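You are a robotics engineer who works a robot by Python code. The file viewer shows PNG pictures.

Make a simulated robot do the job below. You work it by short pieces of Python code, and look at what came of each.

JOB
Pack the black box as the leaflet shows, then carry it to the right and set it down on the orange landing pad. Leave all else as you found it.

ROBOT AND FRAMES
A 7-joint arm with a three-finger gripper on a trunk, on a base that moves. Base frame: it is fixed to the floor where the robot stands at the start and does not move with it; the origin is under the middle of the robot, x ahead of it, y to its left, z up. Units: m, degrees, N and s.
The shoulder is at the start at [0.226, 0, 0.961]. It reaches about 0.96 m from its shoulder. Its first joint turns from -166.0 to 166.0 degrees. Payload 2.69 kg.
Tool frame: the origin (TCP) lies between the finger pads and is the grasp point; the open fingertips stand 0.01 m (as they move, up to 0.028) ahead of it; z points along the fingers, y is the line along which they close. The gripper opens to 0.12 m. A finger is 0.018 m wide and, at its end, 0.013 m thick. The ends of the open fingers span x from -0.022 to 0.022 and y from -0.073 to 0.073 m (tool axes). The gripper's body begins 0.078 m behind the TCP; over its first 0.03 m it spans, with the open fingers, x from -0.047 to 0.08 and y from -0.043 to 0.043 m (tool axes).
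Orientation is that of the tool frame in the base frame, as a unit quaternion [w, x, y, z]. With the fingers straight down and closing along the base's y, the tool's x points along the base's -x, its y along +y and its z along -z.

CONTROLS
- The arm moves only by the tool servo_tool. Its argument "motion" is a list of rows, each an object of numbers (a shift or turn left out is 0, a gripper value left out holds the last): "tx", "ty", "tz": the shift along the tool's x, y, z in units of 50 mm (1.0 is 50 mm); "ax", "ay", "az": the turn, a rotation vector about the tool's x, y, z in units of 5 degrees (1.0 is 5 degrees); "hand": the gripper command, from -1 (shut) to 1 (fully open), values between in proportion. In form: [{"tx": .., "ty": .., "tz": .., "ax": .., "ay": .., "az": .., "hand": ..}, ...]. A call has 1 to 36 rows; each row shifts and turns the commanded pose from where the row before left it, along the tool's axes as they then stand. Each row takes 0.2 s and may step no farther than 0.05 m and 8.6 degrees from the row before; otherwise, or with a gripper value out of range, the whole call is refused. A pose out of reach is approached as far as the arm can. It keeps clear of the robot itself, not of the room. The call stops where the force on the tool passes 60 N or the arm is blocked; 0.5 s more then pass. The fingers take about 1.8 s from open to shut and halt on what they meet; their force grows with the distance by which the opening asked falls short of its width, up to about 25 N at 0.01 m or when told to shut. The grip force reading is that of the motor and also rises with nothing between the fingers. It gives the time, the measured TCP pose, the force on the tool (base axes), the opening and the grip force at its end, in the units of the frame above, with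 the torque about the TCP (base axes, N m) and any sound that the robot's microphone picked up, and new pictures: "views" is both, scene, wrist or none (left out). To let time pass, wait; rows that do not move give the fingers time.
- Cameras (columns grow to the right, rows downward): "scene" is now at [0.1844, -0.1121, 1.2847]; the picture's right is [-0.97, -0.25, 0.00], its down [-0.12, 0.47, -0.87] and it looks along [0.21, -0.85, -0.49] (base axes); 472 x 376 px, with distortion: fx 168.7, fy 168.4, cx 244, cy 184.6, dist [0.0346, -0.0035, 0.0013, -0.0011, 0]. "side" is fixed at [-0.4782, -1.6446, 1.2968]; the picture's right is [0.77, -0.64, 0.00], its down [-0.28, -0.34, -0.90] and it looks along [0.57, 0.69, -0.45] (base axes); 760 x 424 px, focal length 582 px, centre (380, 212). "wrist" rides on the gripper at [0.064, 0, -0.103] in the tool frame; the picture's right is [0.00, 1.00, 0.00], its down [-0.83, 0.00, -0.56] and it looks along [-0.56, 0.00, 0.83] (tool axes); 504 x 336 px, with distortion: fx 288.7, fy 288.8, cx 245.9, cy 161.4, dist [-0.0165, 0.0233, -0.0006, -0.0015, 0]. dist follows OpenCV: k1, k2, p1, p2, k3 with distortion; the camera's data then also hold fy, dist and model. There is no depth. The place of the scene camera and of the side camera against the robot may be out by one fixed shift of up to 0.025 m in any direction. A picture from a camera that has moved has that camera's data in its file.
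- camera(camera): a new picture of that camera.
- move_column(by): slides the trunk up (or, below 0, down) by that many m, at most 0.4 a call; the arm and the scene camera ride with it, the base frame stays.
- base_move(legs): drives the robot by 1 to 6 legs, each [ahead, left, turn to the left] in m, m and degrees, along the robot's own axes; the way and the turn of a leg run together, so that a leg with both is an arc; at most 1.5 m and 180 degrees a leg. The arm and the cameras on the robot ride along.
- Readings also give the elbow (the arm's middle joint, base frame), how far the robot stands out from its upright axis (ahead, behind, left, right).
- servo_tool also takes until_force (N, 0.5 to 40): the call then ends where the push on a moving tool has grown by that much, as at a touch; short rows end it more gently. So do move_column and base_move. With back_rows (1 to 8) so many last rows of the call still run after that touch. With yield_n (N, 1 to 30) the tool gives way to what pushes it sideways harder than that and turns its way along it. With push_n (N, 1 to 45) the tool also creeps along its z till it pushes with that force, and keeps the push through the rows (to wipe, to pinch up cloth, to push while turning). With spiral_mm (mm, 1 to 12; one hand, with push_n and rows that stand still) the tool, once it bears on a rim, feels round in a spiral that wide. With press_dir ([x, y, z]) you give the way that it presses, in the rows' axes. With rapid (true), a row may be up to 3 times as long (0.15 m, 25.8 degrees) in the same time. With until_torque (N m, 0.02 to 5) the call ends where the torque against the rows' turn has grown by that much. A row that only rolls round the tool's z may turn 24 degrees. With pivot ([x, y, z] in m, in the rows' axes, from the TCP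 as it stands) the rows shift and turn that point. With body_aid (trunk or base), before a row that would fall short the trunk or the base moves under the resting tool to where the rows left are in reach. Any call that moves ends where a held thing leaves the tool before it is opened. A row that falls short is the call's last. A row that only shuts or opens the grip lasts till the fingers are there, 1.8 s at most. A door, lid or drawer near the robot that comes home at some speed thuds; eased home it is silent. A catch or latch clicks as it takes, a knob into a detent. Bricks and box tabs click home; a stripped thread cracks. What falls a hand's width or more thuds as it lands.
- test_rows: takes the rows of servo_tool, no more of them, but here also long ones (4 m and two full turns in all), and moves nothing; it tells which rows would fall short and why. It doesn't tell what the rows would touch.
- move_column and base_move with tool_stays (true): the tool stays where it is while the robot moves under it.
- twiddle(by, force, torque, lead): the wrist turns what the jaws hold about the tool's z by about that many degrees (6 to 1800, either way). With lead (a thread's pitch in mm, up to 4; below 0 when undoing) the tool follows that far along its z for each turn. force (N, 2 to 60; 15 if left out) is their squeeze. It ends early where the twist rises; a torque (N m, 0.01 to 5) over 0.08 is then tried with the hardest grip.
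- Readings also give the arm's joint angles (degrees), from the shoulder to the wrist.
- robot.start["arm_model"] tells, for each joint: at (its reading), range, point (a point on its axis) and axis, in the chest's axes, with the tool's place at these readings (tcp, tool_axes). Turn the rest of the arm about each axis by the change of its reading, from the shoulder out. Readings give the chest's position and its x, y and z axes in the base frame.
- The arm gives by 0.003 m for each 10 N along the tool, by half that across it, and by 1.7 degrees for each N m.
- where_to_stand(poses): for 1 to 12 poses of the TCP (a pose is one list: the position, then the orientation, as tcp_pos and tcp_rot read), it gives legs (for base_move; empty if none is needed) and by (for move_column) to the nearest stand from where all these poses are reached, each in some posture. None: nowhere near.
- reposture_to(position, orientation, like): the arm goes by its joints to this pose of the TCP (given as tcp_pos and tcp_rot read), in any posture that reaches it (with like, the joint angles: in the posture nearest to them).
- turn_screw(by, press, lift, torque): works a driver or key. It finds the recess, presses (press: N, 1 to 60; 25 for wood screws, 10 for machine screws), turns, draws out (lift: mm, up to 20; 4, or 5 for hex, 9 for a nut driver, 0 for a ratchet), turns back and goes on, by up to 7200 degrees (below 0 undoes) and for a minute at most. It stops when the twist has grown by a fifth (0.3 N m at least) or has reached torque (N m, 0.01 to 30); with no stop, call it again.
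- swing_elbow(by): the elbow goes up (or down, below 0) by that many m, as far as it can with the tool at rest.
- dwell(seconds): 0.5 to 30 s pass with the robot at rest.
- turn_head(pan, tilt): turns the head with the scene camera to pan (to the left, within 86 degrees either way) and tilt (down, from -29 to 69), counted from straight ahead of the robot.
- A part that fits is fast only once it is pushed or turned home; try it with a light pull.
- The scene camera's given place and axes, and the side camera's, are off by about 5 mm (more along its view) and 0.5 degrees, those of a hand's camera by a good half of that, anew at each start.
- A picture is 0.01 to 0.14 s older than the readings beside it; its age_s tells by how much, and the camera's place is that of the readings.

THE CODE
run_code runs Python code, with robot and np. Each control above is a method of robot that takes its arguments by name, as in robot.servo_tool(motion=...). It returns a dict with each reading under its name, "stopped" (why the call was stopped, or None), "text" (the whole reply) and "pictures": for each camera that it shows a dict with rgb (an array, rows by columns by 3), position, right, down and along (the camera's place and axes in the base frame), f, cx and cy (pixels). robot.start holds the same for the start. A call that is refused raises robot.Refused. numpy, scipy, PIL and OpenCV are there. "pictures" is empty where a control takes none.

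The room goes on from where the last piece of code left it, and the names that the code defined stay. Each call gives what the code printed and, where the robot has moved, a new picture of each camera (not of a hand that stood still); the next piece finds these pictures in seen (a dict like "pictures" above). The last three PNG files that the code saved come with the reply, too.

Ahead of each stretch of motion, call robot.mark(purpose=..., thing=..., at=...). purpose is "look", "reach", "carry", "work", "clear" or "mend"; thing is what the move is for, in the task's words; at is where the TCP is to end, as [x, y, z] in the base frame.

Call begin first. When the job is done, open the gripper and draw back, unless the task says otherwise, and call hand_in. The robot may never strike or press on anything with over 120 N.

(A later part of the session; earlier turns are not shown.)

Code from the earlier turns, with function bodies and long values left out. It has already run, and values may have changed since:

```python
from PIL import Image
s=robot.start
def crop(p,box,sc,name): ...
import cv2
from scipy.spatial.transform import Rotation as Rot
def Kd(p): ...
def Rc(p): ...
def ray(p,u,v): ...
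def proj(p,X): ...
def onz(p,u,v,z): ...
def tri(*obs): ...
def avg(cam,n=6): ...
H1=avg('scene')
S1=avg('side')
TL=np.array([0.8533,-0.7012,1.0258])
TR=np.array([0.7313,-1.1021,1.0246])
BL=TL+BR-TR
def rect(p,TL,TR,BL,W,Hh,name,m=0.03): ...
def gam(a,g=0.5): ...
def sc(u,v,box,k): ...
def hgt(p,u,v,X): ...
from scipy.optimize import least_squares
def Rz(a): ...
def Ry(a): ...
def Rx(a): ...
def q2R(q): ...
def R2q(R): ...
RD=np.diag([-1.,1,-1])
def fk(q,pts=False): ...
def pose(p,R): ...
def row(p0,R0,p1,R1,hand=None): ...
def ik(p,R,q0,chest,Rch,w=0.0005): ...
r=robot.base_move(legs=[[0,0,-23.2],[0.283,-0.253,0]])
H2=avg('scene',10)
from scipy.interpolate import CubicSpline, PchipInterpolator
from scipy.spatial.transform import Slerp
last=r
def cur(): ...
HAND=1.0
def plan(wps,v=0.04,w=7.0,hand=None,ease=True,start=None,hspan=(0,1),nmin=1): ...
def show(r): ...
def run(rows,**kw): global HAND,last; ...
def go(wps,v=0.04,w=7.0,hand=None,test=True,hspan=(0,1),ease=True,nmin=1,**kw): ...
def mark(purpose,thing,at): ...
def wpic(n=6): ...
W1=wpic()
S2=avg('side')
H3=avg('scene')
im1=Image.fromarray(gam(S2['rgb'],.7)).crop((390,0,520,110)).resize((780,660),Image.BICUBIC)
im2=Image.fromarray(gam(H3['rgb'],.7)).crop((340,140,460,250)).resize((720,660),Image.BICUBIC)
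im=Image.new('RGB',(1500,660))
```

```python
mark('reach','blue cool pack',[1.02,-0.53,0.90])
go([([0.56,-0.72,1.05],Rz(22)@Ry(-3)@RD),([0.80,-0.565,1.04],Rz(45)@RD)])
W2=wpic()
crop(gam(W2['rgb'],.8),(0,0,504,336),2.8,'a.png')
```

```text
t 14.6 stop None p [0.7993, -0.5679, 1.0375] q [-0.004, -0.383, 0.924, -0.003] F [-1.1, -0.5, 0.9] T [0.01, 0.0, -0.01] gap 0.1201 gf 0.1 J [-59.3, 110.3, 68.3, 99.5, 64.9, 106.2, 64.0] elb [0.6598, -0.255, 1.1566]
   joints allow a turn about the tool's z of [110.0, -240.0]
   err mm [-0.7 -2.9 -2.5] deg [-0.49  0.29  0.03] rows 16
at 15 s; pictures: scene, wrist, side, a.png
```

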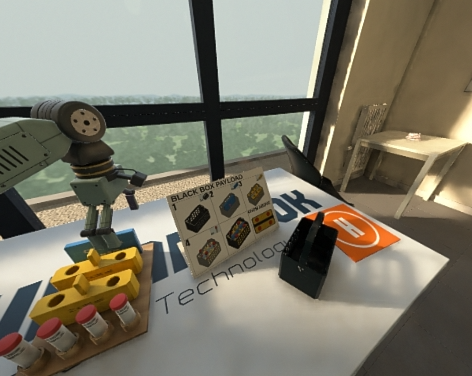

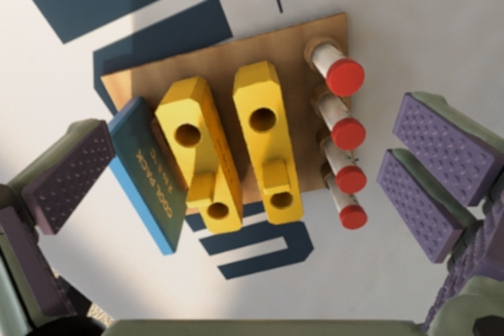

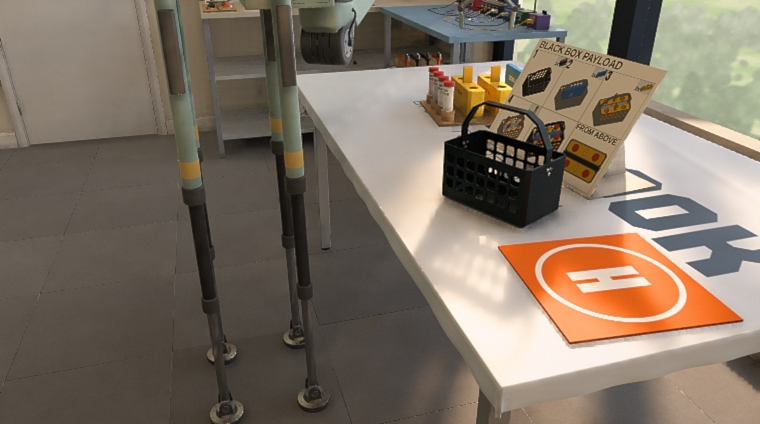

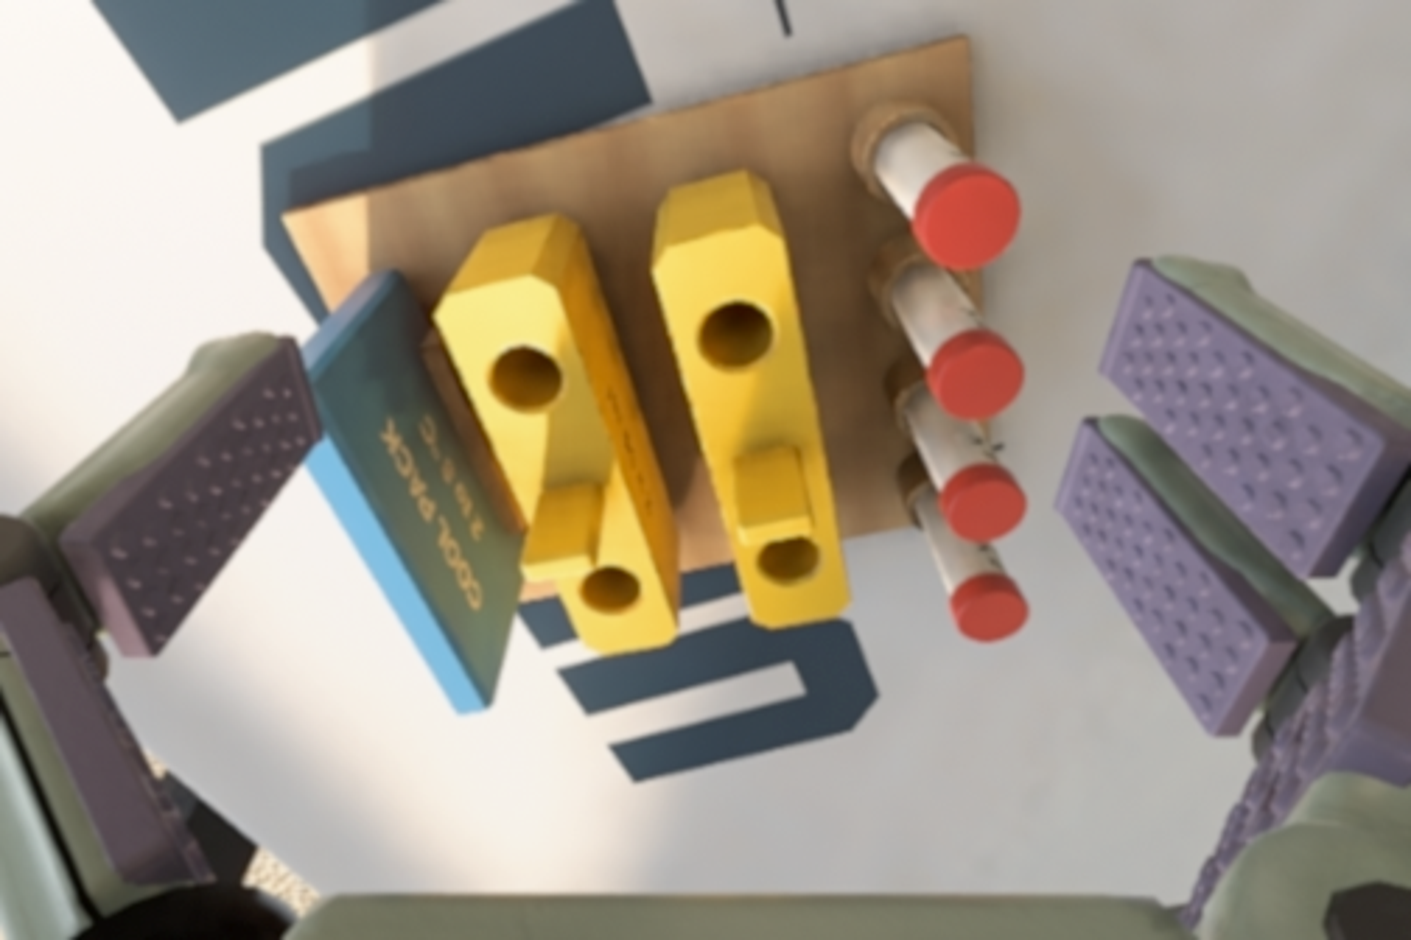

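```python
H4=avg('scene');S3=avg('side')
def corr(p,kind,P):
    q=dict(p);R=Rc(p)
    d=np.array([P[kind+'_'+a] for a in 'xyz']);w=np.array([P[kind+'_r'+a] for a in 'xyz'])
    q['position']=np.array(p['position'])+R.T@d
    if kind=='h': q['position']=q['position']+np.array([P['hs_'+a] for a in 'xyz'])
    R2=Rot.from_rotvec(np.radians(w)).as_matrix()@R
    q['right'],q['down'],q['along']=R2
    return q
P0={};SG={}
def par(n,v,sg): P0[n]=v;SG[n]=sg
for k,sp,sr in(('w',.003,.3),('h',.005,.5),('s',.02,.5)):
    for a in 'xyz': par(k+'_'+a,0,sp);par(k+'_r'+a,0,sr)
for a in 'xyz': par('hs_'+a,0,.015)
par('zt',.762,.05);par('tray',.006,.002)
for i,(x,y) in enumerate([(0.8434,-0.3198),(0.8116,-0.3727),(0.7815,-0.4247),(0.7504,-0.4787)]): par(f'v{i}x',x,.1);par(f'v{i}y',y,.1)
par('vh',.118,.05);par('vr',.0175,.01)
for n,(x,y) in dict(y1=(.872,-.439),y2=(.947,-.486),p=(1.025,-.535)).items(): par(n+'x',x,.1);par(n+'y',y,.1);par(n+'a',-30,10)
for n,v in dict(yL=.105,yW=.027,yH=.088,yc=.01,yh=.06,yr=.015,tW=.014,tT=.006,tH=.135,pL=.093,pT=.009,pH=.12).items(): par(n,v,.03)
par('bx',.435,.1);par('by',-.938,.1);par('ba',1.5,10)
for n,v in dict(bL=.112,bW=.07,bH=.12,bc=.01,hH=.213,hW=.01,hF=.05).items(): par(n,v,.03)
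def loc(P,n,x,y,z):
    a=np.radians(P[n+'a']);c,s_=np.cos(a),np.sin(a)
    return np.array([P[n+'x']+c*x-s_*y,P[n+'y']+s_*x+c*y,P['zt']+z+(0 if n=='b' else P['tray'])])
def pt(P,k):
    t=k[0]
    if t=='v': return np.array([P[f'v{k[1]}x'],P[f'v{k[1]}y'],P['zt']+P['tray']+P['vh']])
    if t=='hole': return loc(P,k[1],0,k[2]*P['yh'],P['yH'])
    if t=='tab': return loc(P,k[1],k[2]*P['tW'],k[3]*P['tT'],P['tH'])
    if t=='yside': return loc(P,k[1],k[2]*P['yW'],k[3]*(P['yL']-P['yc']),P['yH']*k[4])
    if t=='yend': return loc(P,k[1],k[2]*(P['yW']-P['yc']),k[3]*P['yL'],P['yH']*k[4])
    if t=='p': return loc(P,'p',k[1]*P['pT'],k[2]*P['pL'],P['pH']*k[3])
    if t=='bside': return loc(P,'b',k[1]*P['bW'],k[2]*(P['bL']-P['bc']),P['bH']*k[3])
    if t=='bend': return loc(P,'b',k[1]*(P['bW']-P['bc']),k[2]*P['bL'],P['bH']*k[3])
    if t=='h': return loc(P,'b',k[1]*P['hW'],k[2]*P['hF'],P['hH'])
    if t=='T': return np.array([P[k[1]+'x'],P[k[1]+'y'],P['zt']+(P['tray'] if k[1].startswith('tr') else 0)])
    if t=='F': return np.array([P[k[1]+a] for a in 'xyz'])
CAM={'W1':(W1,'w'),'W2':(W2,'w'),'H1':(H1,'h'),'H2':(H2,'h'),'S':(S1,'s')}
OBS=[]
def ob(cam,box,k,items):
    for key,uv in items: OBS.append((cam,key,sc(*uv,box,k)))
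ob('H1',(210,150),12,[(('v',0),(232,474)),(('v',1),(398,474)),(('v',2),(560,474)),(('v',3),(728,474)),(('hole','y1',1),(323,425)),(('hole','y1',-1),(608,427)),(('hole','y2',1),(333,326)),(('hole','y2',-1),(598,328)),(('p',-1,1,1),(277,197)),(('p',-1,-1,1),(664,200)),(('T','trA'),(810,767)),(('T','trB'),(145,767))])
ob('S',(410,50),9,[(('v',0),(213,160)),(('v',1),(255,197)),(('v',2),(301,238)),(('v',3),(352,283)),(('tab','y1',0,0),(523,147)),(('tab','y2',0,0),(773,140)),(('p',-1,1,1),(868,125)),(('hole','y1',-1),(568,340)),(('hole','y2',-1),(825,331)),(('T','trA'),(262,675)),(('T','trB'),(88,460)),(('yside','y1',-1,-1,1),(522,370))])
ob('H2',(0,220),6,[(('v',1),(292,640)),(('v',2),(515,558)),(('v',3),(711,484)),(('hole','y1',1),(340,485)),(('hole','y1',-1),(681,368)),(('hole','y2',1),(434,303)),(('hole','y2',-1),(724,217)),(('p',-1,1,1),(386,173)),(('p',-1,-1,1),(794,66)),(('p',1,-1,1),(803,49)),(('T','trA'),(884,664)),(('T','trC'),(921,137))])
ob('W2',(0,0),2.8,[(('v',0),(990,613)),(('v',1),(985,507)),(('v',2),(978,378)),(('v',3),(969,219)),(('hole','y1',1),(788,560)),(('hole','y1',-1),(736,336)),(('hole','y2',1),(610,589)),(('hole','y2',-1),(526,379)),(('p',-1,1,1),(489,708)),(('p',1,1,1),(459,715)),(('p',-1,-1,0),(398,269)),(('T','trA'),(968,36)),(('T','trC'),(282,215)),(('tab','y1',0,0),(776,527)),(('tab','y2',0,0),(558,568)),
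 (('yside','y1',1,-1,1),(652,272)),(('yend','y1',1,-1,1),(671,244)),(('yend','y1',-1,-1,1),(756,222)),(('yside','y1',-1,-1,1),(783,240)),(('yend','y1',-1,-1,0),(747,169)),(('yend','y2',-1,-1,0),(556,213)),(('yside','y2',1,-1,1),(434,320)),(('yend','y2',1,-1,1),(447,295)),(('yend','y2',-1,-1,1),(528,275)),(('yside','y2',-1,-1,1),(557,291)),(('yside','y1',-1,1,1),(850,602)),(('yend','y1',1,1,1),(773,629)),(('yside','y2',-1,1,1),(677,630)),(('yend','y2',1,1,1),(604,655))])
ob('W1',(80,15),5.5,[(('bside',-1,-1,1),(88,296)),(('bend',-1,-1,1),(50,342)),(('bside',-1,1,1),(1228,260)),(('bend',-1,1,1),(1275,304)),(('bside',-1,-1,0),(277,80)),(('bside',-1,1,0),(1143,53)),(('h',-1,-1),(306,868)),(('h',1,-1),(326,946)),(('h',-1,1),(974,850)),(('h',1,1),(972,930))])
ob('W1',(0,0),2.6,[(('hole','y1',-1),(1124,719)),(('hole','y2',-1),(1037,761)),(('T','padA'),(157,337))])
ob('S',(430,90),7,[(('bside',-1,1,0),(90,732)),(('bside',-1,-1,0),(627,964)),(('bend',-1,-1,0),(662,960)),(('bend',1,-1,0),(895,828)),(('bside',-1,1,1),(104,368)),(('bside',-1,-1,1),(668,566)),(('bend',-1,-1,1),(714,567)),(('bend',1,-1,1),(952,460)),(('h',-1,-1),(668,158)),(('h',1,-1),(708,146)),(('h',-1,1),(376,84)),(('h',1,1),(415,74))])
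ob('S',(0,0),1,[(('T','padA'),(637.5,233.5))])
ob('H2',(268,205),10,[(('bend',1,1,0),(118,728)),(('bend',-1,1,0),(468,938)),(('bside',-1,1,0),(497,934)),(('bend',1,-1,1),(360,125)),(('bend',-1,-1,1),(688,243)),(('h',1,-1),(507,70)),(('h',-1,-1),(558,84))])
for n,(x,y) in dict(trA=(.705,-.495),trB=(.834,-.275),trC=(1.0,-.66),padA=(.52,-1.2)).items(): par(n+'x',x,.2);par(n+'y',y,.2)
def solve(P,verbose=True):
    names=list(P0);sg=np.array([SG[n] for n in names]);x0=np.array([P0[n] for n in names])
    def f(x):
        Q=dict(zip(names,x0+x*sg));res=[]
        for c,(p,kind) in CAM.items():
            o=[z for z in OBS if z[0]==c]
            if o: res.append((proj(corr(p,kind,Q),np.array([pt(Q,z[1]) for z in o]))-np.array([z[2] for z in o])).ravel()/0.5)
        return np.r_[np.concatenate(res),x]
    o=least_squares(f,(np.array([P.get(n,P0[n]) for n in names])-x0)/sg,loss='soft_l1',f_scale=2)
    Q=dict(zip(names,x0+o.x*sg));sd=np.sqrt(np.diag(np.linalg.inv(o.jac.T@o.jac)))*sg
    if verbose:
        print(' '.join(f'{n}={Q[n]:.4f}({e:.4f})' for n,e in zip(names,sd)))
        for c,k,uv in OBS:
            e=proj(corr(*CAM[c],Q),pt(Q,k))[0]-uv
            if np.linalg.norm(e)>1: print(c,k,e)
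    return Q
P=solve(P0)
```

```text
w_x=-0.0025(0.0026) w_rx=-0.3737(0.1180) w_y=0.0003(0.0024) w_ry=-0.1362(0.1275) w_z=-0.0012(0.0026) w_rz=-0.0287(0.1404) h_x=0.0032(0.0045) h_rx=0.0063(0.1862) h_y=0.0036(0.0049) h_ry=-0.1546(0.2086) h_z=-0.0038(0.0041) h_rz=-0.0698(0.1289) s_x=-0.0035(0.0048) s_rx=-0.0892(0.1031) s_y=0.0130(0.0044) s_ry=-0.2884(0.1572) s_z=-0.0011(0.0070) s_rz=-0.3324(0.1670) hs_x=-0.0041(0.0045) hs_y=-0.0034(0.0036) hs_z=-0.0110(0.0061) zt=0.7577(0.0035) tray=0.0025(0.0018) v0x=0.8428(0.0025) v0y=-0.3311(0.0021) v1x=0.8108(0.0024) v1y=-0.3835(0.0019) v2x=0.7789(0.0023) v2y=-0.4365(0.0019) v3x=0.7473(0.0023) v3y=-0.4894(0.0020) vh=0.1136(0.0011) vr=0.0175(0.0100) y1x=0.8706(0.0026) y1y=-0.4502(0.0021) y1a=-30.9679(0.2162) y2x=0.9463(0.0029) y2y=-0.4971(0.0023) y2a=-30.8054(0.2178) px=1.0100(0.0032) py=-0.5385(0.0025) pa=-30.5601(0.3854) yL=0.1029(0.0005) yW=0.0254(0.0003) yH=0.0835(0.0010) yc=0.0088(0.0003) yh=0.0601(0.0004) yr=0.0150(0.0300) tW=0.0140(0.0300) tT=0.0060(0.0300) tH=0.1334(0.0012) pL=0.0922(0.0008) pT=0.0080(0.0005) pH=0.1187(0.0014) bx=0.4227(0.0024) by=-0.9536(0.0028) ba=2.1604(0.1941) bL=0.1083(0.0007) bW=0.0656(0.0006) bH=0.1186(0.0009) bc=0.0082(0.0003) hH=0.2061(0.0013) hW=0.0087(0.0003) hF=0.0523(0.0004) trAx=0.6991(0.0023) trAy=-0.5031(0.0019) trBx=0.8310(0.0033) trBy=-0.2826(0.0027) trCx=0.9727(0.0032) trCy=-0.6672(0.0028) padAx=0.5171(0.0034) padAy=-1.2126(0.0040)
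W2 ('yend', 'y1', -1, -1, 0) [-1.2816 -0.3912]
W1 ('bside', -1, -1, 1) [-1.0237 -0.1271]
W1 ('bside', -1, 1, 0) [ 1.0234 -0.0772]
W1 ('h', 1, -1) [ 1.5611 -0.2127]
W1 ('T', 'padA') [-1.2583  0.5386]
S ('bside', -1, 1, 0) [-0.7075  0.9553]
S ('bend', 1, -1, 0) [0.1611 1.5337]
S ('h', -1, -1) [1.6982 0.2664]
S ('h', 1, -1) [1.3465 0.1782]
S ('T', 'padA') [-0.8567 -1.7153]
at 15 s; pictures: none, as the robot has not moved
```

```python
def hv(g): return 2*g/0.12-1
Rp=Rz(59.3)@RD
mark('reach','blue cool pack',[1.010,-0.5385,0.888])
go([([0.95,-0.535,1.01],Rz(55)@RD),([1.010,-0.5385,0.945],Rp)],v=0.035,hand=hv(0.055))
W3=wpic()
def overlay(p,kind,segs,name,box=None,k=2.8,g=.8,pts=()):
    c=corr(p,kind,P) if kind else p
    box=box or (0,0,p['rgb'].shape[1],p['rgb'].shape[0])
    im=Image.fromarray(gam(p['rgb'],g)).crop(box);im=np.array(im.resize((int(im.width*k),int(im.height*k)),Image.BICUBIC))
    for sgm in segs:
        X=np.array(sgm)
        if len(X)==2: X=np.linspace(X[0],X[1],20)
        X=X[(X-c['position'])@c['along']>0.02]
        if len(X)<2: continue
        q=(proj(c,X)+0.5-box[:2])*k-0.5
        q=q[np.abs(q).max(1)<4000]
        if len(q)>1: cv2.polylines(im,[(q*16).astype(np.int32)],False,(0,255,0),1,cv2.LINE_AA,4)
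    for X in pts:
        q=(proj(c,X)[0]+0.5-box[:2])*k-0.5;cv2.drawMarker(im,tuple(int(round(x)) for x in q),(255,0,255),0,12,1)
    Image.fromarray(im).save(name)
def packsegs(P):
    o=[]
    for z in(0,1):
        c=[pt(P,('p',a,b,z)) for a,b in((1,1),(1,-1),(-1,-1),(-1,1))];o+=[(c[i],c[(i+1)%4]) for i in range(4)]
    return o
def octa(P,a,b,pre,z):
    c=[pt(P,(t,)+pre+(i,j,z)) for t,i,j in((a,1,1),(b,1,1),(b,-1,1),(a,-1,1),(a,-1,-1),(b,-1,-1),(b,1,-1),(a,1,-1))]
    return [(c[i],c[(i+1)%8]) for i in range(8)]
overlay(W3,'w',packsegs(P)+octa(P,'yside','yend',('y1',),1)+octa(P,'yside','yend',('y2',),1),'a.png')
```

```text
t 16.9 stop None p [1.0102, -0.5368, 0.9474] q [0.003, -0.493, 0.87, 0.002] F [-0.6, 0.0, -0.1] T [-0.02, 0.01, 0.03] gap 0.0549 gf 0.1 J [-41.8, 103.3, 85.0, 55.9, 81.9, 101.6, 82.2] elb [0.7123, -0.3455, 1.1033]
   joints allow a turn about the tool's z of [90.0, -260.0]
   err mm [0.2 1.7 2.4] deg [ 0.37 -0.19 -0.22] rows 9
at 17 s; pictures: scene, wrist, side, a.png
```

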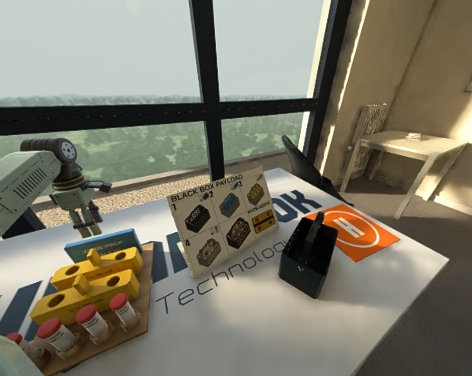

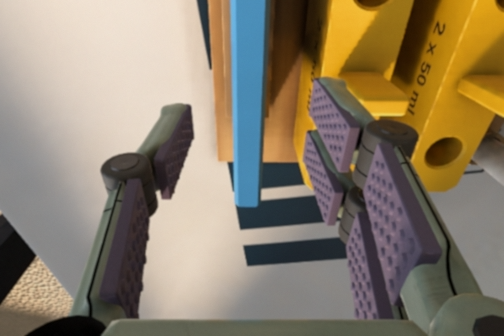

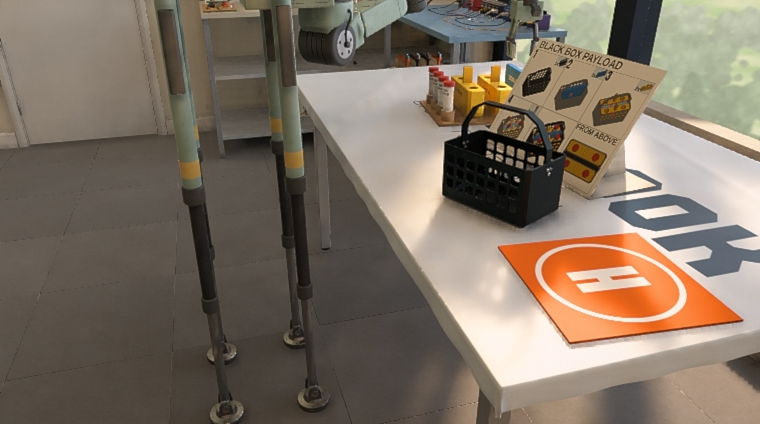

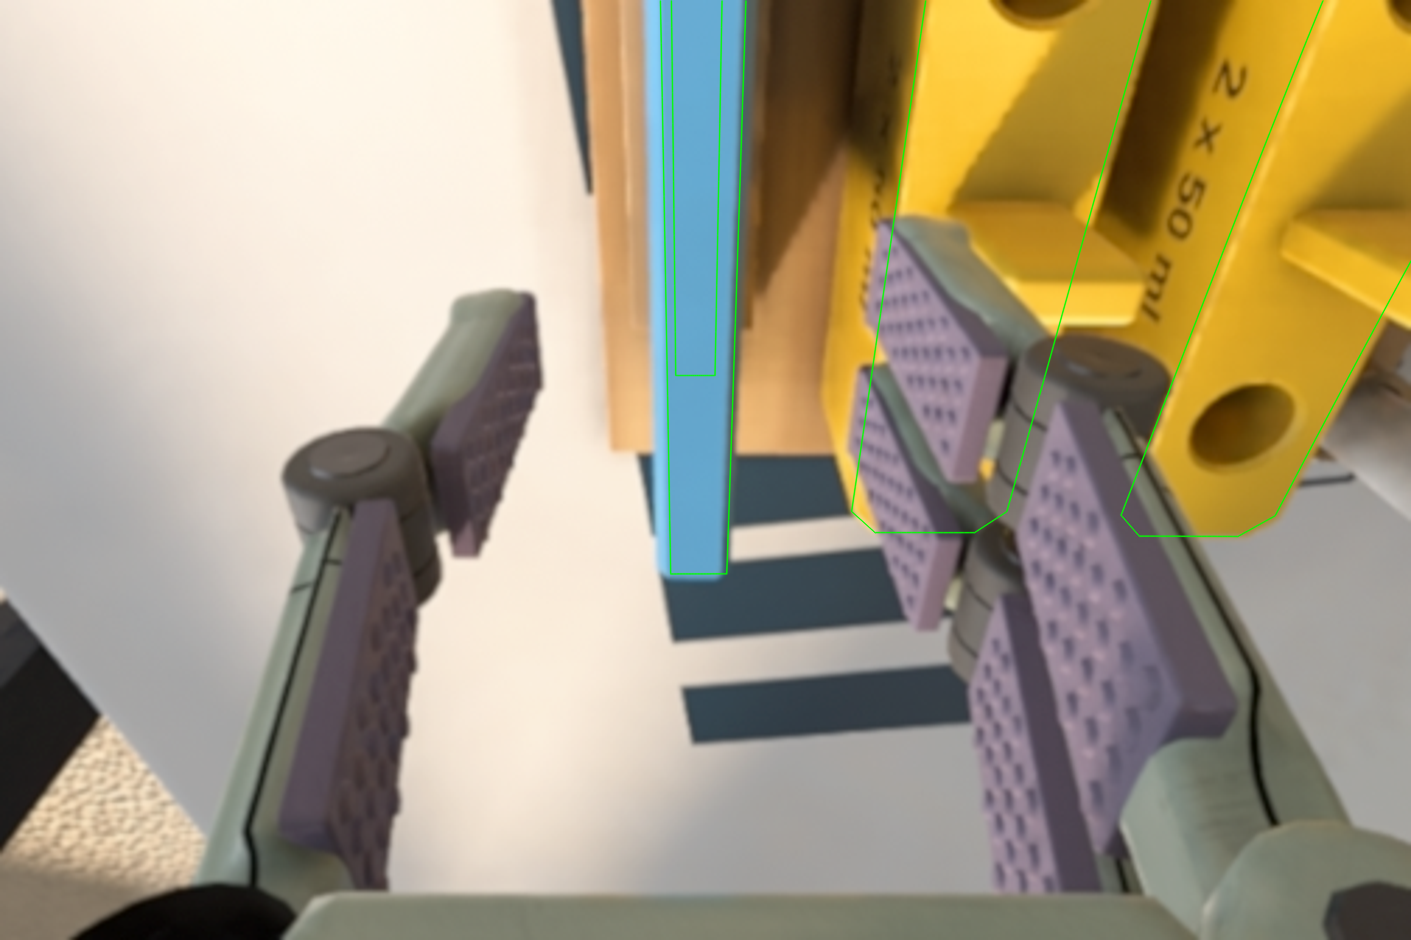

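```python
_pt0=pt
def pt(P,k):
    if k[0]=='pad':
        c=CAM[k[1]][0];x={'t+':P['pw'],'t-':-P['pw'],'a+':P['po']+P['pw'],'a-':P['po']-P['pw'],'b+':-P['po']+P['pw'],'b-':-P['po']-P['pw']}[k[2]]
        y=(c['gap']/2+P['pg'])*(-1 if k[2][0]=='t' else 1)
        return c['tcp']+c['R']@np.array([x,y,P[k[3]]])
    return _pt0(P,k)
par('pw',.009,.001);par('po',.013,.001);par('pg',0,.001);par('z120',.010,.001);par('z55',.026,.004)
CAM['W3']=(W3,'w')
ob('W3',(0,0),2.8,[(('pad','W3',n,'z55'),uv) for n,uv in {'t+':(535,296),'t-':(543,385),'a+':(880,221),'a-':(865,320),'b+':(860,368),'b-':(849,443)}.items()])
ob('W2',(0,0),2.8,[(('pad','W2',n,'z120'),uv) for n,uv in {'t+':(295,339),'t-':(325,437),'a+':(1134,261),'a-':(1100,370),'b+':(1085,420),'b-':(1056,505)}.items()])
ob('W3',(0,0),2.8,[(('p',1,1,1),(659,578)),(('p',-1,1,1),(729,580)),(('hole','y1',1),(1245,428)),(('tab','y2',-1,1),(1137,324)),(('tab','y2',-1,-1),(1153,282))])
P=solve(P)
c=corr(W3,'w',P)
def intool(W,u,v,axis,val):
    o,r=ray(corr(W,'w',P),u,v);o=W['R'].T@(o-W['tcp']);r=W['R'].T@r;return o+r*(val-o[axis])/r[axis]
for n,uv,x in[('knuckle t c',(350,462),.009),('knuckle t out',(282,478),.009),('knuckle a c',(1098,365),.022),('knuckle a out',(1172,383),.022),('tip out t',(455,298),.008),('tip out a',(968,228),.021),('pad end a',(985,358),.022),('prox out t',(195,885),.006)]:
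    print(n,intool(W3,*sc(*uv,(0,0),2.8),0,x))
print(W3['R'].T@(c['position']-W3['tcp']))
H5=avg('scene');S4=avg('side')
crop(gam(H5['rgb'],.7),(20,140,150,270),7,'b.png')
```

```text
w_x=-0.0033(0.0003) w_rx=-0.2146(0.0772) w_y=-0.0010(0.0006) w_ry=-0.2131(0.0823) w_z=0.0029(0.0011) w_rz=0.1162(0.0572) h_x=0.0040(0.0043) h_rx=0.0241(0.1768) h_y=0.0046(0.0050) h_ry=0.0057(0.1599) h_z=-0.0051(0.0036) h_rz=-0.0375(0.1014) s_x=0.0019(0.0025) s_rx=-0.1657(0.0851) s_y=0.0170(0.0028) s_ry=-0.1731(0.0995) s_z=0.0040(0.0048) s_rz=-0.2100(0.1500) hs_x=-0.0014(0.0038) hs_y=-0.0054(0.0032) hs_z=-0.0135(0.0058) zt=0.7551(0.0019) tray=0.0029(0.0017) v0x=0.8437(0.0008) v0y=-0.3308(0.0011) v1x=0.8120(0.0007) v1y=-0.3832(0.0007) v2x=0.7802(0.0006) v2y=-0.4363(0.0007) v3x=0.7488(0.0006) v3y=-0.4892(0.0006) vh=0.1131(0.0011) vr=0.0175(0.0100) y1x=0.8713(0.0004) y1y=-0.4499(0.0005) y1a=-30.7093(0.1553) y2x=0.9469(0.0005) y2y=-0.4964(0.0004) y2a=-30.6683(0.1677) px=1.0127(0.0007) py=-0.5373(0.0006) pa=-30.4518(0.2939) yL=0.1024(0.0003) yW=0.0252(0.0002) yH=0.0839(0.0010) yc=0.0087(0.0003) yh=0.0599(0.0003) yr=0.0150(0.0300) tW=0.0157(0.0007) tT=0.0047(0.0002) tH=0.1332(0.0011) pL=0.0925(0.0005) pT=0.0096(0.0003) pH=0.1179(0.0012) bx=0.4251(0.0010) by=-0.9539(0.0004) ba=2.3321(0.1179) bL=0.1081(0.0005) bW=0.0654(0.0005) bH=0.1181(0.0008) bc=0.0081(0.0003) hH=0.2053(0.0010) hW=0.0087(0.0003) hF=0.0523(0.0003) trAx=0.7011(0.0007) trAy=-0.5028(0.0006) trBx=0.8319(0.0023) trBy=-0.2822(0.0021) trCx=0.9741(0.0011) trCy=-0.6655(0.0008) padAx=0.5203(0.0016) padAy=-1.2122(0.0016) pw=0.0086(0.0001) po=0.0131(0.0001) pg=0.0004(0.0004) z120=0.0092(0.0010) z55=0.0328(0.0011)
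S ('T', 'trA') [-0.1129 -1.02  ]
W2 ('p', 1, 1, 1) [-1.8245  0.2337]
W2 ('yend', 'y1', -1, -1, 0) [-1.2759 -0.7309]
W1 ('bside', -1, -1, 1) [-1.     -0.0578]
W1 ('bside', -1, 1, 0) [ 1.1356 -0.1975]
W1 ('h', 1, -1) [ 1.5814 -0.2076]
W1 ('T', 'padA') [-1.0752  0.4551]
S ('bside', -1, 1, 0) [-0.8256  0.889 ]
S ('bend', 1, -1, 0) [0.1714 1.5284]
S ('bside', -1, 1, 1) [-0.2635  0.987 ]
S ('h', -1, -1) [1.7616 0.3022]
S ('h', 1, -1) [1.4298 0.2197]
S ('T', 'padA') [-0.7198 -1.7461]
W3 ('pad', 'W3', 't+', 'z55') [6.5671 0.0004]
W3 ('pad', 'W3', 't-', 'z55') [ 6.4663 -0.8305]
W3 ('pad', 'W3', 'a+', 'z55') [0.6185 1.432 ]
W3 ('pad', 'W3', 'a-', 'z55') [1.1994 0.1051]
W3 ('pad', 'W3', 'b+', 'z55') [ 0.7103 -0.8947]
W2 ('pad', 'W2', 't+', 'z120') [-1.3778  0.4318]
W2 ('pad', 'W2', 't-', 'z120') [-1.8216  0.4579]
W2 ('pad', 'W2', 'b+', 'z120') [-1.1364 -0.1634]
knuckle t c [ 0.009  -0.0449 -0.0197]
knuckle t out [ 0.009  -0.0517 -0.0231]
knuckle a c [ 0.022   0.0424 -0.0181]
knuckle a out [ 0.022   0.0488 -0.0223]
tip out t [ 0.008  -0.0451  0.0329]
tip out a [0.021  0.0427 0.0338]
pad end a [ 0.022   0.0299 -0.0166]
prox out t [ 0.006  -0.0394 -0.069 ]
[ 0.0639 -0.0047 -0.1002]
at 17 s; pictures: b.png
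```

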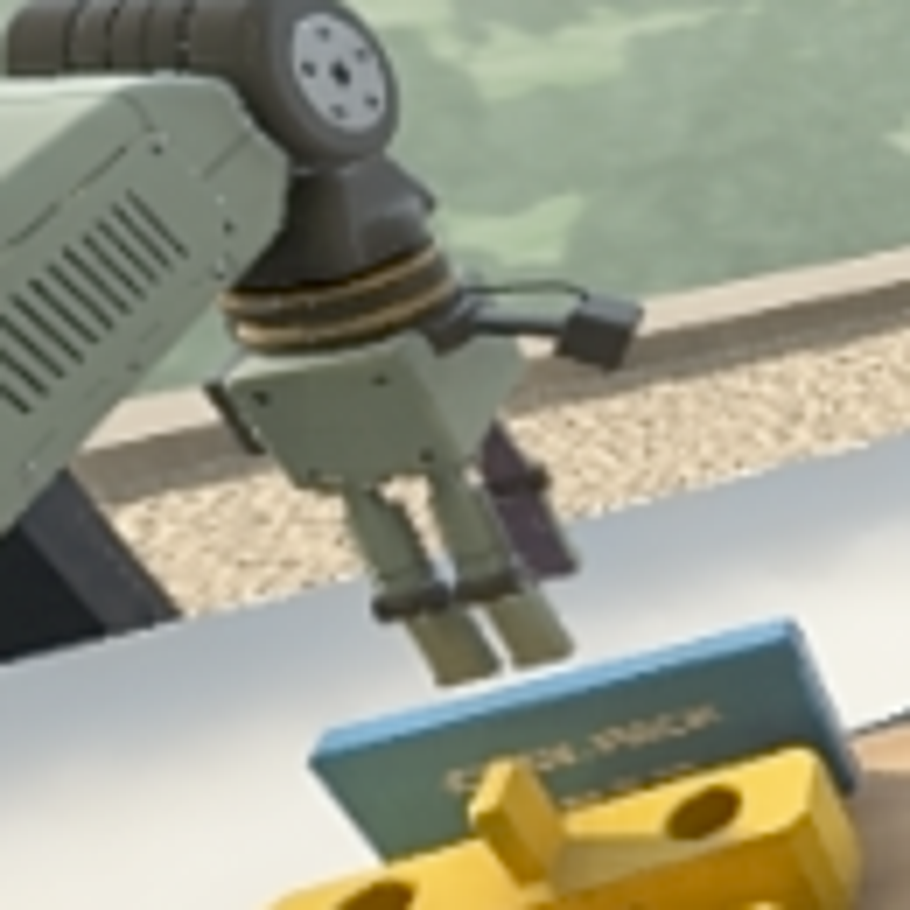

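```python
def pt(P,k):
    if k[0]=='pad':
        c=CAM[k[1]][0];x={'t+':P['pw'],'t-':-P['pw'],'a+':P['po']+P['pw'],'a-':P['po']-P['pw'],'b+':-P['po']+P['pw'],'b-':-P['po']-P['pw']}[k[2]]
        y=(c['gap']/2+P['g'+k[3]])*(-1 if k[2][0]=='t' else 1)
        return c['tcp']+c['R']@np.array([x,y,P[k[3]]])
    return _pt0(P,k)
par('gz120',0,.001);par('gz55',0,.005)
P=solve(P)
for n,uv,x in[('knuckle t c',(350,462),.009),('knuckle t out',(282,478),.009),('knuckle a c',(1098,365),.022),('knuckle a out',(1172,383),.022),('tip out t',(455,298),.008),('tip out a',(968,228),.021),('pad tip a',(880,221),.022),('pad end a',(985,358),.022),('pad end t',(479,556),-.009),('prox out t',(195,885),.006),('prox pad a',(1062,402),.022),('prox pad a2',(1185,712),.022)]:
    print(n,intool(W3,*sc(*uv,(0,0),2.8),0,x))
print('open pad end',intool(W2,*sc(1385,432,(0,0),2.8),0,.022),intool(W2,*sc(1134,261,(0,0),2.8),0,.022))
print(W3['R'].T@(corr(W3,'w',P)['position']-W3['tcp']))
```

```text
w_x=-0.0032(0.0003) w_rx=-0.1895(0.0785) w_y=-0.0010(0.0006) w_ry=-0.1516(0.0907) w_z=0.0008(0.0017) w_rz=0.0860(0.0615) h_x=0.0042(0.0043) h_rx=-0.0095(0.1776) h_y=0.0040(0.0049) h_ry=-0.0406(0.1630) h_z=-0.0043(0.0036) h_rz=-0.0920(0.1074) s_x=-0.0005(0.0030) s_rx=-0.1726(0.0854) s_y=0.0161(0.0029) s_ry=-0.2518(0.1122) s_z=0.0027(0.0049) s_rz=-0.2264(0.1509) hs_x=-0.0028(0.0039) hs_y=-0.0046(0.0032) hs_z=-0.0122(0.0057) zt=0.7567(0.0021) tray=0.0028(0.0017) v0x=0.8434(0.0008) v0y=-0.3315(0.0012) v1x=0.8116(0.0007) v1y=-0.3839(0.0009) v2x=0.7797(0.0007) v2y=-0.4370(0.0008) v3x=0.7483(0.0007) v3y=-0.4899(0.0007) vh=0.1131(0.0011) vr=0.0175(0.0100) y1x=0.8709(0.0005) y1y=-0.4507(0.0007) y1a=-30.7692(0.1604) y2x=0.9465(0.0006) y2y=-0.4973(0.0007) y2a=-30.7278(0.1726) px=1.0124(0.0007) py=-0.5383(0.0009) pa=-30.4695(0.2950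) yL=0.1025(0.0003) yW=0.0252(0.0002) yH=0.0839(0.0010) yc=0.0087(0.0003) yh=0.0599(0.0003) yr=0.0150(0.0300) tW=0.0158(0.0007) tT=0.0047(0.0002) tH=0.1332(0.0011) pL=0.0926(0.0005) pT=0.0096(0.0003) pH=0.1181(0.0012) bx=0.4239(0.0013) by=-0.9542(0.0004) ba=2.2763(0.1241) bL=0.1081(0.0005) bW=0.0655(0.0005) bH=0.1180(0.0008) bc=0.0081(0.0003) hH=0.2053(0.0010) hW=0.0087(0.0003) hF=0.0524(0.0004) trAx=0.7006(0.0008) trAy=-0.5035(0.0008) trBx=0.8318(0.0024) trBy=-0.2829(0.0022) trCx=0.9737(0.0012) trCy=-0.6666(0.0011) padAx=0.5189(0.0019) padAy=-1.2127(0.0017) pw=0.0087(0.0001) po=0.0133(0.0002) pg=-0.0000(0.0010) z120=0.0095(0.0010) z55=0.0332(0.0011) gz120=0.0015(0.0008) gz55=0.0007(0.0005)
S ('T', 'trA') [-0.0964 -1.0135]
W2 ('p', 1, 1, 1) [-1.7878  0.2002]
W2 ('yend', 'y1', -1, -1, 0) [-1.229  -0.7628]
W2 ('yend', 'y2', -1, -1, 0) [ 0.541  -0.8448]
W1 ('bside', -1, 1, 0) [ 1.1833 -0.2069]
W1 ('h', 1, -1) [ 1.5595 -0.2201]
W1 ('T', 'padA') [-1.0303  0.432 ]
S ('bside', -1, 1, 0) [-0.8709  0.8594]
S ('bend', 1, -1, 0) [0.1637 1.5067]
S ('bside', -1, 1, 1) [-0.2925  0.9793]
S ('h', -1, -1) [1.7873 0.317 ]
S ('h', 1, -1) [1.4547 0.2359]
S ('T', 'padA') [-0.6849 -1.7485]
W3 ('pad', 'W3', 't+', 'z55') [6.8    0.0879]
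W3 ('pad', 'W3', 't-', 'z55') [ 6.7234 -0.7244]
W3 ('pad', 'W3', 'a+', 'z55') [0.3672 1.414 ]
W3 ('pad', 'W3', 'b+', 'z55') [ 0.526  -0.8822]
W2 ('pad', 'W2', 't+', 'z120') [-1.2777  0.5248]
W2 ('pad', 'W2', 't-', 'z120') [-1.6906  0.5084]
W2 ('pad', 'W2', 'b+', 'z120') [-0.9804 -0.2803]
knuckle t c [ 0.009  -0.0458 -0.0198]
knuckle t out [ 0.009  -0.0527 -0.0233]
knuckle a c [ 0.022   0.0435 -0.0177]
knuckle a out [ 0.022   0.0501 -0.022 ]
tip out t [ 0.008  -0.046   0.0339]
tip out a [0.021  0.0438 0.0354]
pad tip a [0.022  0.0285 0.0356]
pad end a [ 0.022   0.0307 -0.0162]
pad end t [-0.009  -0.0332 -0.0163]
prox out t [ 0.006  -0.0401 -0.0701]
prox pad a [ 0.022   0.0359 -0.0265]
prox pad a2 [ 0.022   0.0282 -0.0673]
open pad end [ 0.022   0.0639 -0.0368] [0.022  0.0614 0.0089]
[ 0.065  -0.0047 -0.1019]
at 17 s; pictures: none, as the robot has not moved
```

```python
def multi(items,name,g=.7):
    ims=[]
    for p,box,k in items:
        im=Image.fromarray(gam(p['rgb'],g)).crop(box);ims.append(im.resize((int(im.width*k),int(im.height*k)),Image.BICUBIC))
    o=Image.new('RGB',(sum(i.width for i in ims),max(i.height for i in ims)));x=0
    for i in ims:o.paste(i,(x,0));x+=i.width
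    o.save(name)
multi([(W3,(100,70,200,240),6),(W3,(295,70,395,240),6)],'a.png')
multi([(W1,(10,80,130,270),5),(W1,(374,80,504,270),5)],'b.png')
```

```text
at 17 s; pictures: a.png, b.png
```

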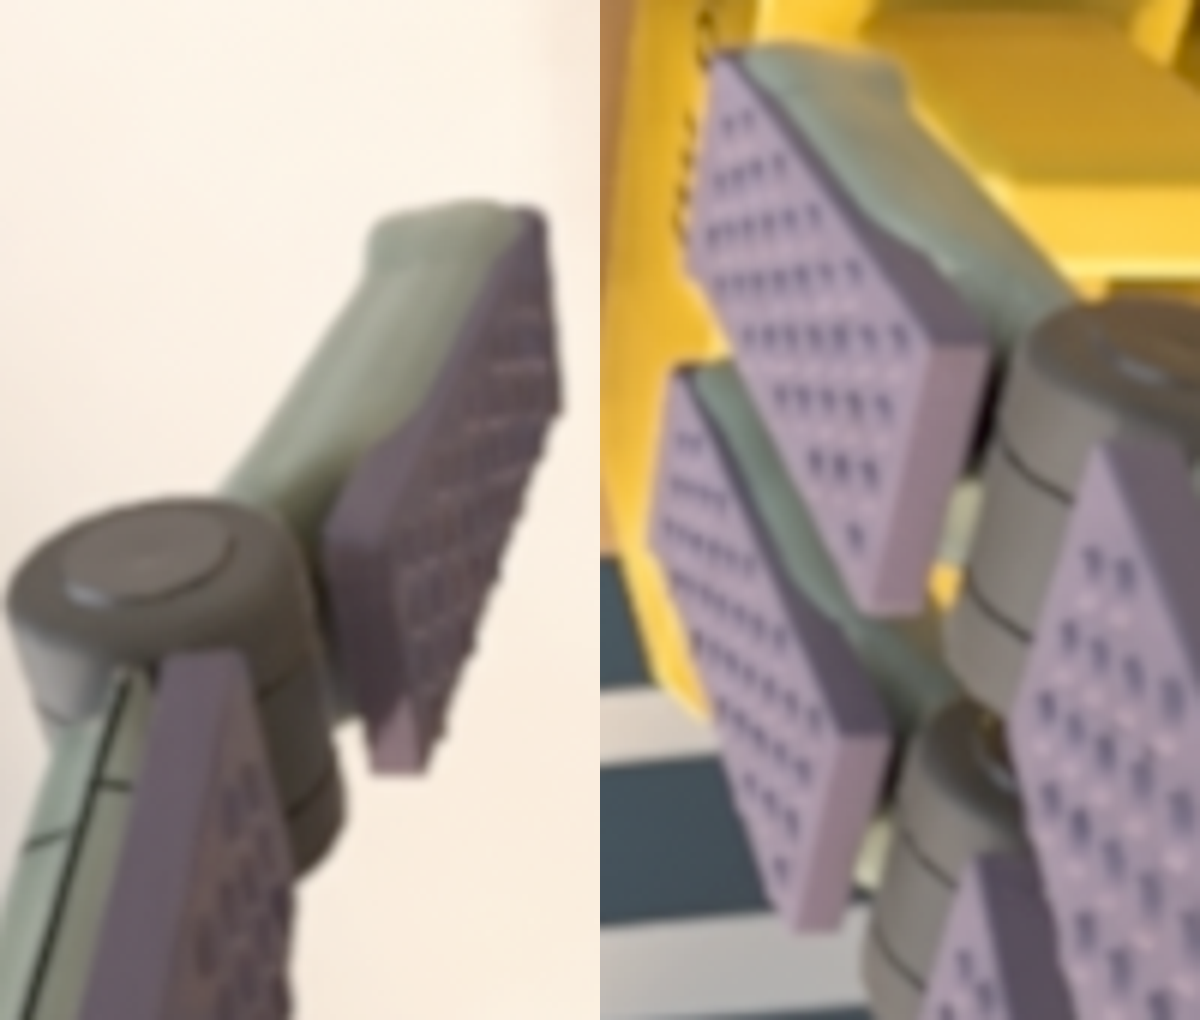

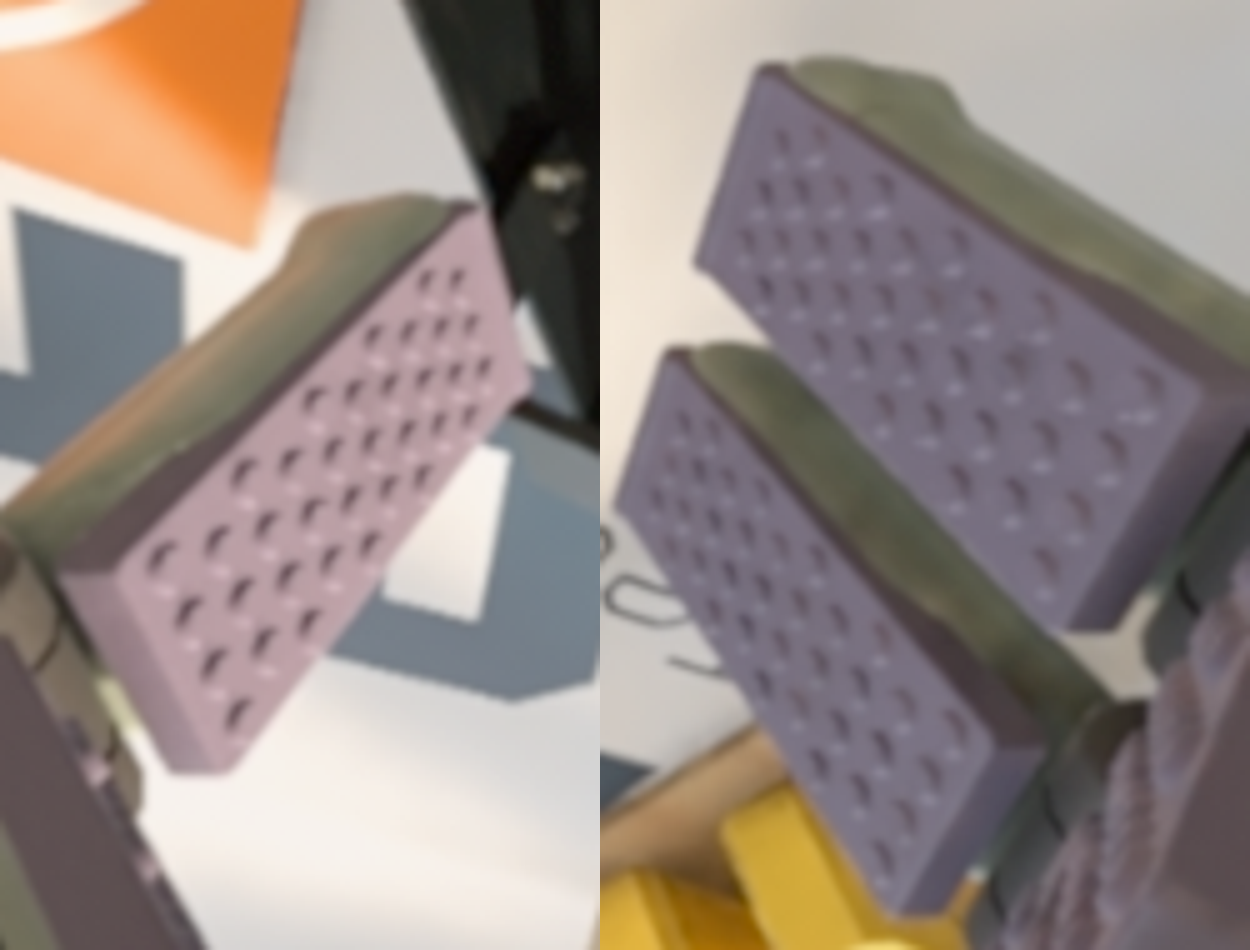

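```python
OBS=[o for o in OBS if o[1][0]!='pad']
def pt(P,k):
    if k[0]=='pad':
        c=CAM[k[1]][0];x={'t+':P['pw'],'t-':-P['pw'],'a+':P['po']+P['pw'],'a-':P['po']-P['pw'],'b+':-P['po']+P['pw'],'b-':-P['po']-P['pw']}[k[2][:2]]
        rear=len(k[2])>2
        y=(c['gap']/2+P['g'+k[3]]+(0 if rear else P['s'+k[3]]))*(-1 if k[2][0]=='t' else 1)+P['o'+k[3]]
        return c['tcp']+c['R']@np.array([x,y,P[k[3]]-(P['plen'] if rear else 0)])
    return _pt0(P,k)
par('plen',.045,.01);par('sz55',0,.002);par('sz120',0,.002);par('oz55',0,.002);par('oz120',0,.002);par('z120',.010,.002)
def pads(cam,z,box,k,d,off=0): ob(cam,box,k,[(('pad',cam,n,z),(uv[0]-off,uv[1])) for n,uv in d.items()])
pads('W3','z55',(100,70),6,{'t+':(546,209),'t-':(564,410),'t-r':(426,776)})
pads('W3','z55',(295,70),6,{'a+':(712,52),'a-':(684,268),'a+r':(930,346),'a-r':(868,614),'b+':(672,367),'b-':(647,538),'b+r':(840,737),'b-r':(793,933)},600)
pads('W1','z120',(10,80),5,{'t+':(480,203),'t-':(535,382),'t+r':(117,571),'t-r':(229,773)})
pads('W1','z120',(374,80),5,{'a+':(758,66),'a-':(694,264),'a+r':(1202,390),'a-r':(1061,632),'b+':(667,350),'b-':(613,504),'b+r':(995,748),'b-r':(895,917)},600)
P=solve(P)
print(W3['R'].T@(corr(W3,'w',P)['position']-W3['tcp']))
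```

```text
w_x=-0.0028(0.0012) w_rx=-0.2139(0.0839) w_y=0.0008(0.0010) w_ry=-0.2885(0.0849) w_z=0.0033(0.0020) w_rz=0.1840(0.0463) h_x=0.0039(0.0043) h_rx=0.0600(0.1789) h_y=0.0053(0.0052) h_ry=0.0607(0.1627) h_z=-0.0065(0.0039) h_rz=0.0368(0.1091) s_x=0.0050(0.0031) s_rx=-0.1700(0.0870) s_y=0.0156(0.0032) s_ry=-0.0632(0.1130) s_z=0.0051(0.0051) s_rz=-0.1708(0.1504) hs_x=0.0008(0.0039) hs_y=-0.0059(0.0032) hs_z=-0.0127(0.0062) zt=0.7561(0.0024) tray=0.0031(0.0016) v0x=0.8439(0.0013) v0y=-0.3294(0.0013) v1x=0.8123(0.0012) v1y=-0.3818(0.0010) v2x=0.7807(0.0011) v2y=-0.4349(0.0010) v3x=0.7494(0.0011) v3y=-0.4878(0.0010) vh=0.1130(0.0011) vr=0.0175(0.0100) y1x=0.8716(0.0011) y1y=-0.4484(0.0009) y1a=-30.6234(0.1576) y2x=0.9471(0.0012) y2y=-0.4947(0.0009) y2a=-30.5606(0.1678) px=1.0130(0.0012) py=-0.5355(0.0011) pa=-30.3938(0.2869) yL=0.1022(0.0003) yW=0.0251(0.0002) yH=0.0838(0.0010) yc=0.0087(0.0003) yh=0.0598(0.0003) yr=0.0150(0.0300) tW=0.0155(0.0007) tT=0.0047(0.0002) tH=0.1329(0.0011) pL=0.0923(0.0005) pT=0.0096(0.0003) pH=0.1176(0.0012) bx=0.4267(0.0013) by=-0.9531(0.0013) ba=2.4308(0.1176) bL=0.1081(0.0006) bW=0.0654(0.0005) bH=0.1180(0.0008) bc=0.0081(0.0003) hH=0.2053(0.0010) hW=0.0087(0.0003) hF=0.0523(0.0004) trAx=0.7017(0.0012) trAy=-0.5014(0.0010) trBx=0.8319(0.0025) trBy=-0.2809(0.0022) trCx=0.9746(0.0016) trCy=-0.6634(0.0013) padAx=0.5223(0.0020) padAy=-1.2110(0.0022) pw=0.0086(0.0001) po=0.0131(0.0002) pg=0.0000(0.0010) z120=0.0083(0.0017) z55=0.0278(0.0018) gz120=0.0019(0.0009) gz55=0.0026(0.0004) plen=0.0473(0.0007) sz55=-0.0018(0.0002) sz120=-0.0012(0.0002) oz55=-0.0012(0.0011) oz120=0.0007(0.0011)
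S ('T', 'trA') [-0.1154 -1.0694]
W2 ('p', 1, 1, 1) [-1.9439  0.1487]
W2 ('yend', 'y1', -1, -1, 0) [-1.3123 -0.7353]
W1 ('bside', -1, -1, 1) [-1.0076 -0.0551]
W1 ('bside', -1, 1, 0) [ 1.1244 -0.2079]
W1 ('h', 1, -1) [ 1.6026 -0.1994]
W1 ('T', 'padA') [-1.0759  0.4553]
S ('bside', -1, 1, 0) [-0.8017  0.9079]
S ('bend', 1, -1, 0) [0.1857 1.5423]
S ('bside', -1, 1, 1) [-0.2524  0.9995]
S ('h', -1, -1) [1.744  0.2939]
S ('h', 1, -1) [1.416  0.2106]
S ('T', 'padA') [-0.7204 -1.7524]
W3 ('pad', 'W3', 't+', 'z55') [0.2366 1.0473]
W3 ('pad', 'W3', 'a+', 'z55') [0.5202 1.1658]
W1 ('pad', 'W1', 't-', 'z120') [-0.8775 -0.8738]
W1 ('pad', 'W1', 't-r', 'z120') [-0.1505  1.4369]
W1 ('pad', 'W1', 'a-', 'z120') [ 0.0333 -1.0463]
[ 0.0622 -0.0043 -0.1007]
at 17 s; pictures: none, as the robot has not moved
```

```python
Rp=Rz(59.5)@RD
mark('reach','blue cool pack',[1.0128,-0.536,0.886])
go([([1.0128,-0.536,0.886],Rp)],v=0.018,hand=hv(0.04))
W4=wpic()
overlay(W4,'w',packsegs(P)+octa(P,'yside','yend',('y1',),1)+octa(P,'yside','yend',('y2',),1),'a.png')
```

```text
t 18.3 stop None p [1.0119, -0.5364, 0.8857] q [0.001, -0.494, 0.869, -0.001] F [0.3, -0.4, -1.0] T [0.04, -0.02, -0.02] gap 0.0398 gf 0.1 J [-43.5, 98.6, 87.2, 60.0, 83.9, 96.6, 80.4] elb [0.7163, -0.3314, 1.0727]
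   joints allow a turn about the tool's z of [90.0, -250.0]
   err mm [-0.9 -0.4 -0.3] deg [-0.04 -0.16 -0.27] rows 5
at 18 s; pictures: scene, wrist, side, a.png
```

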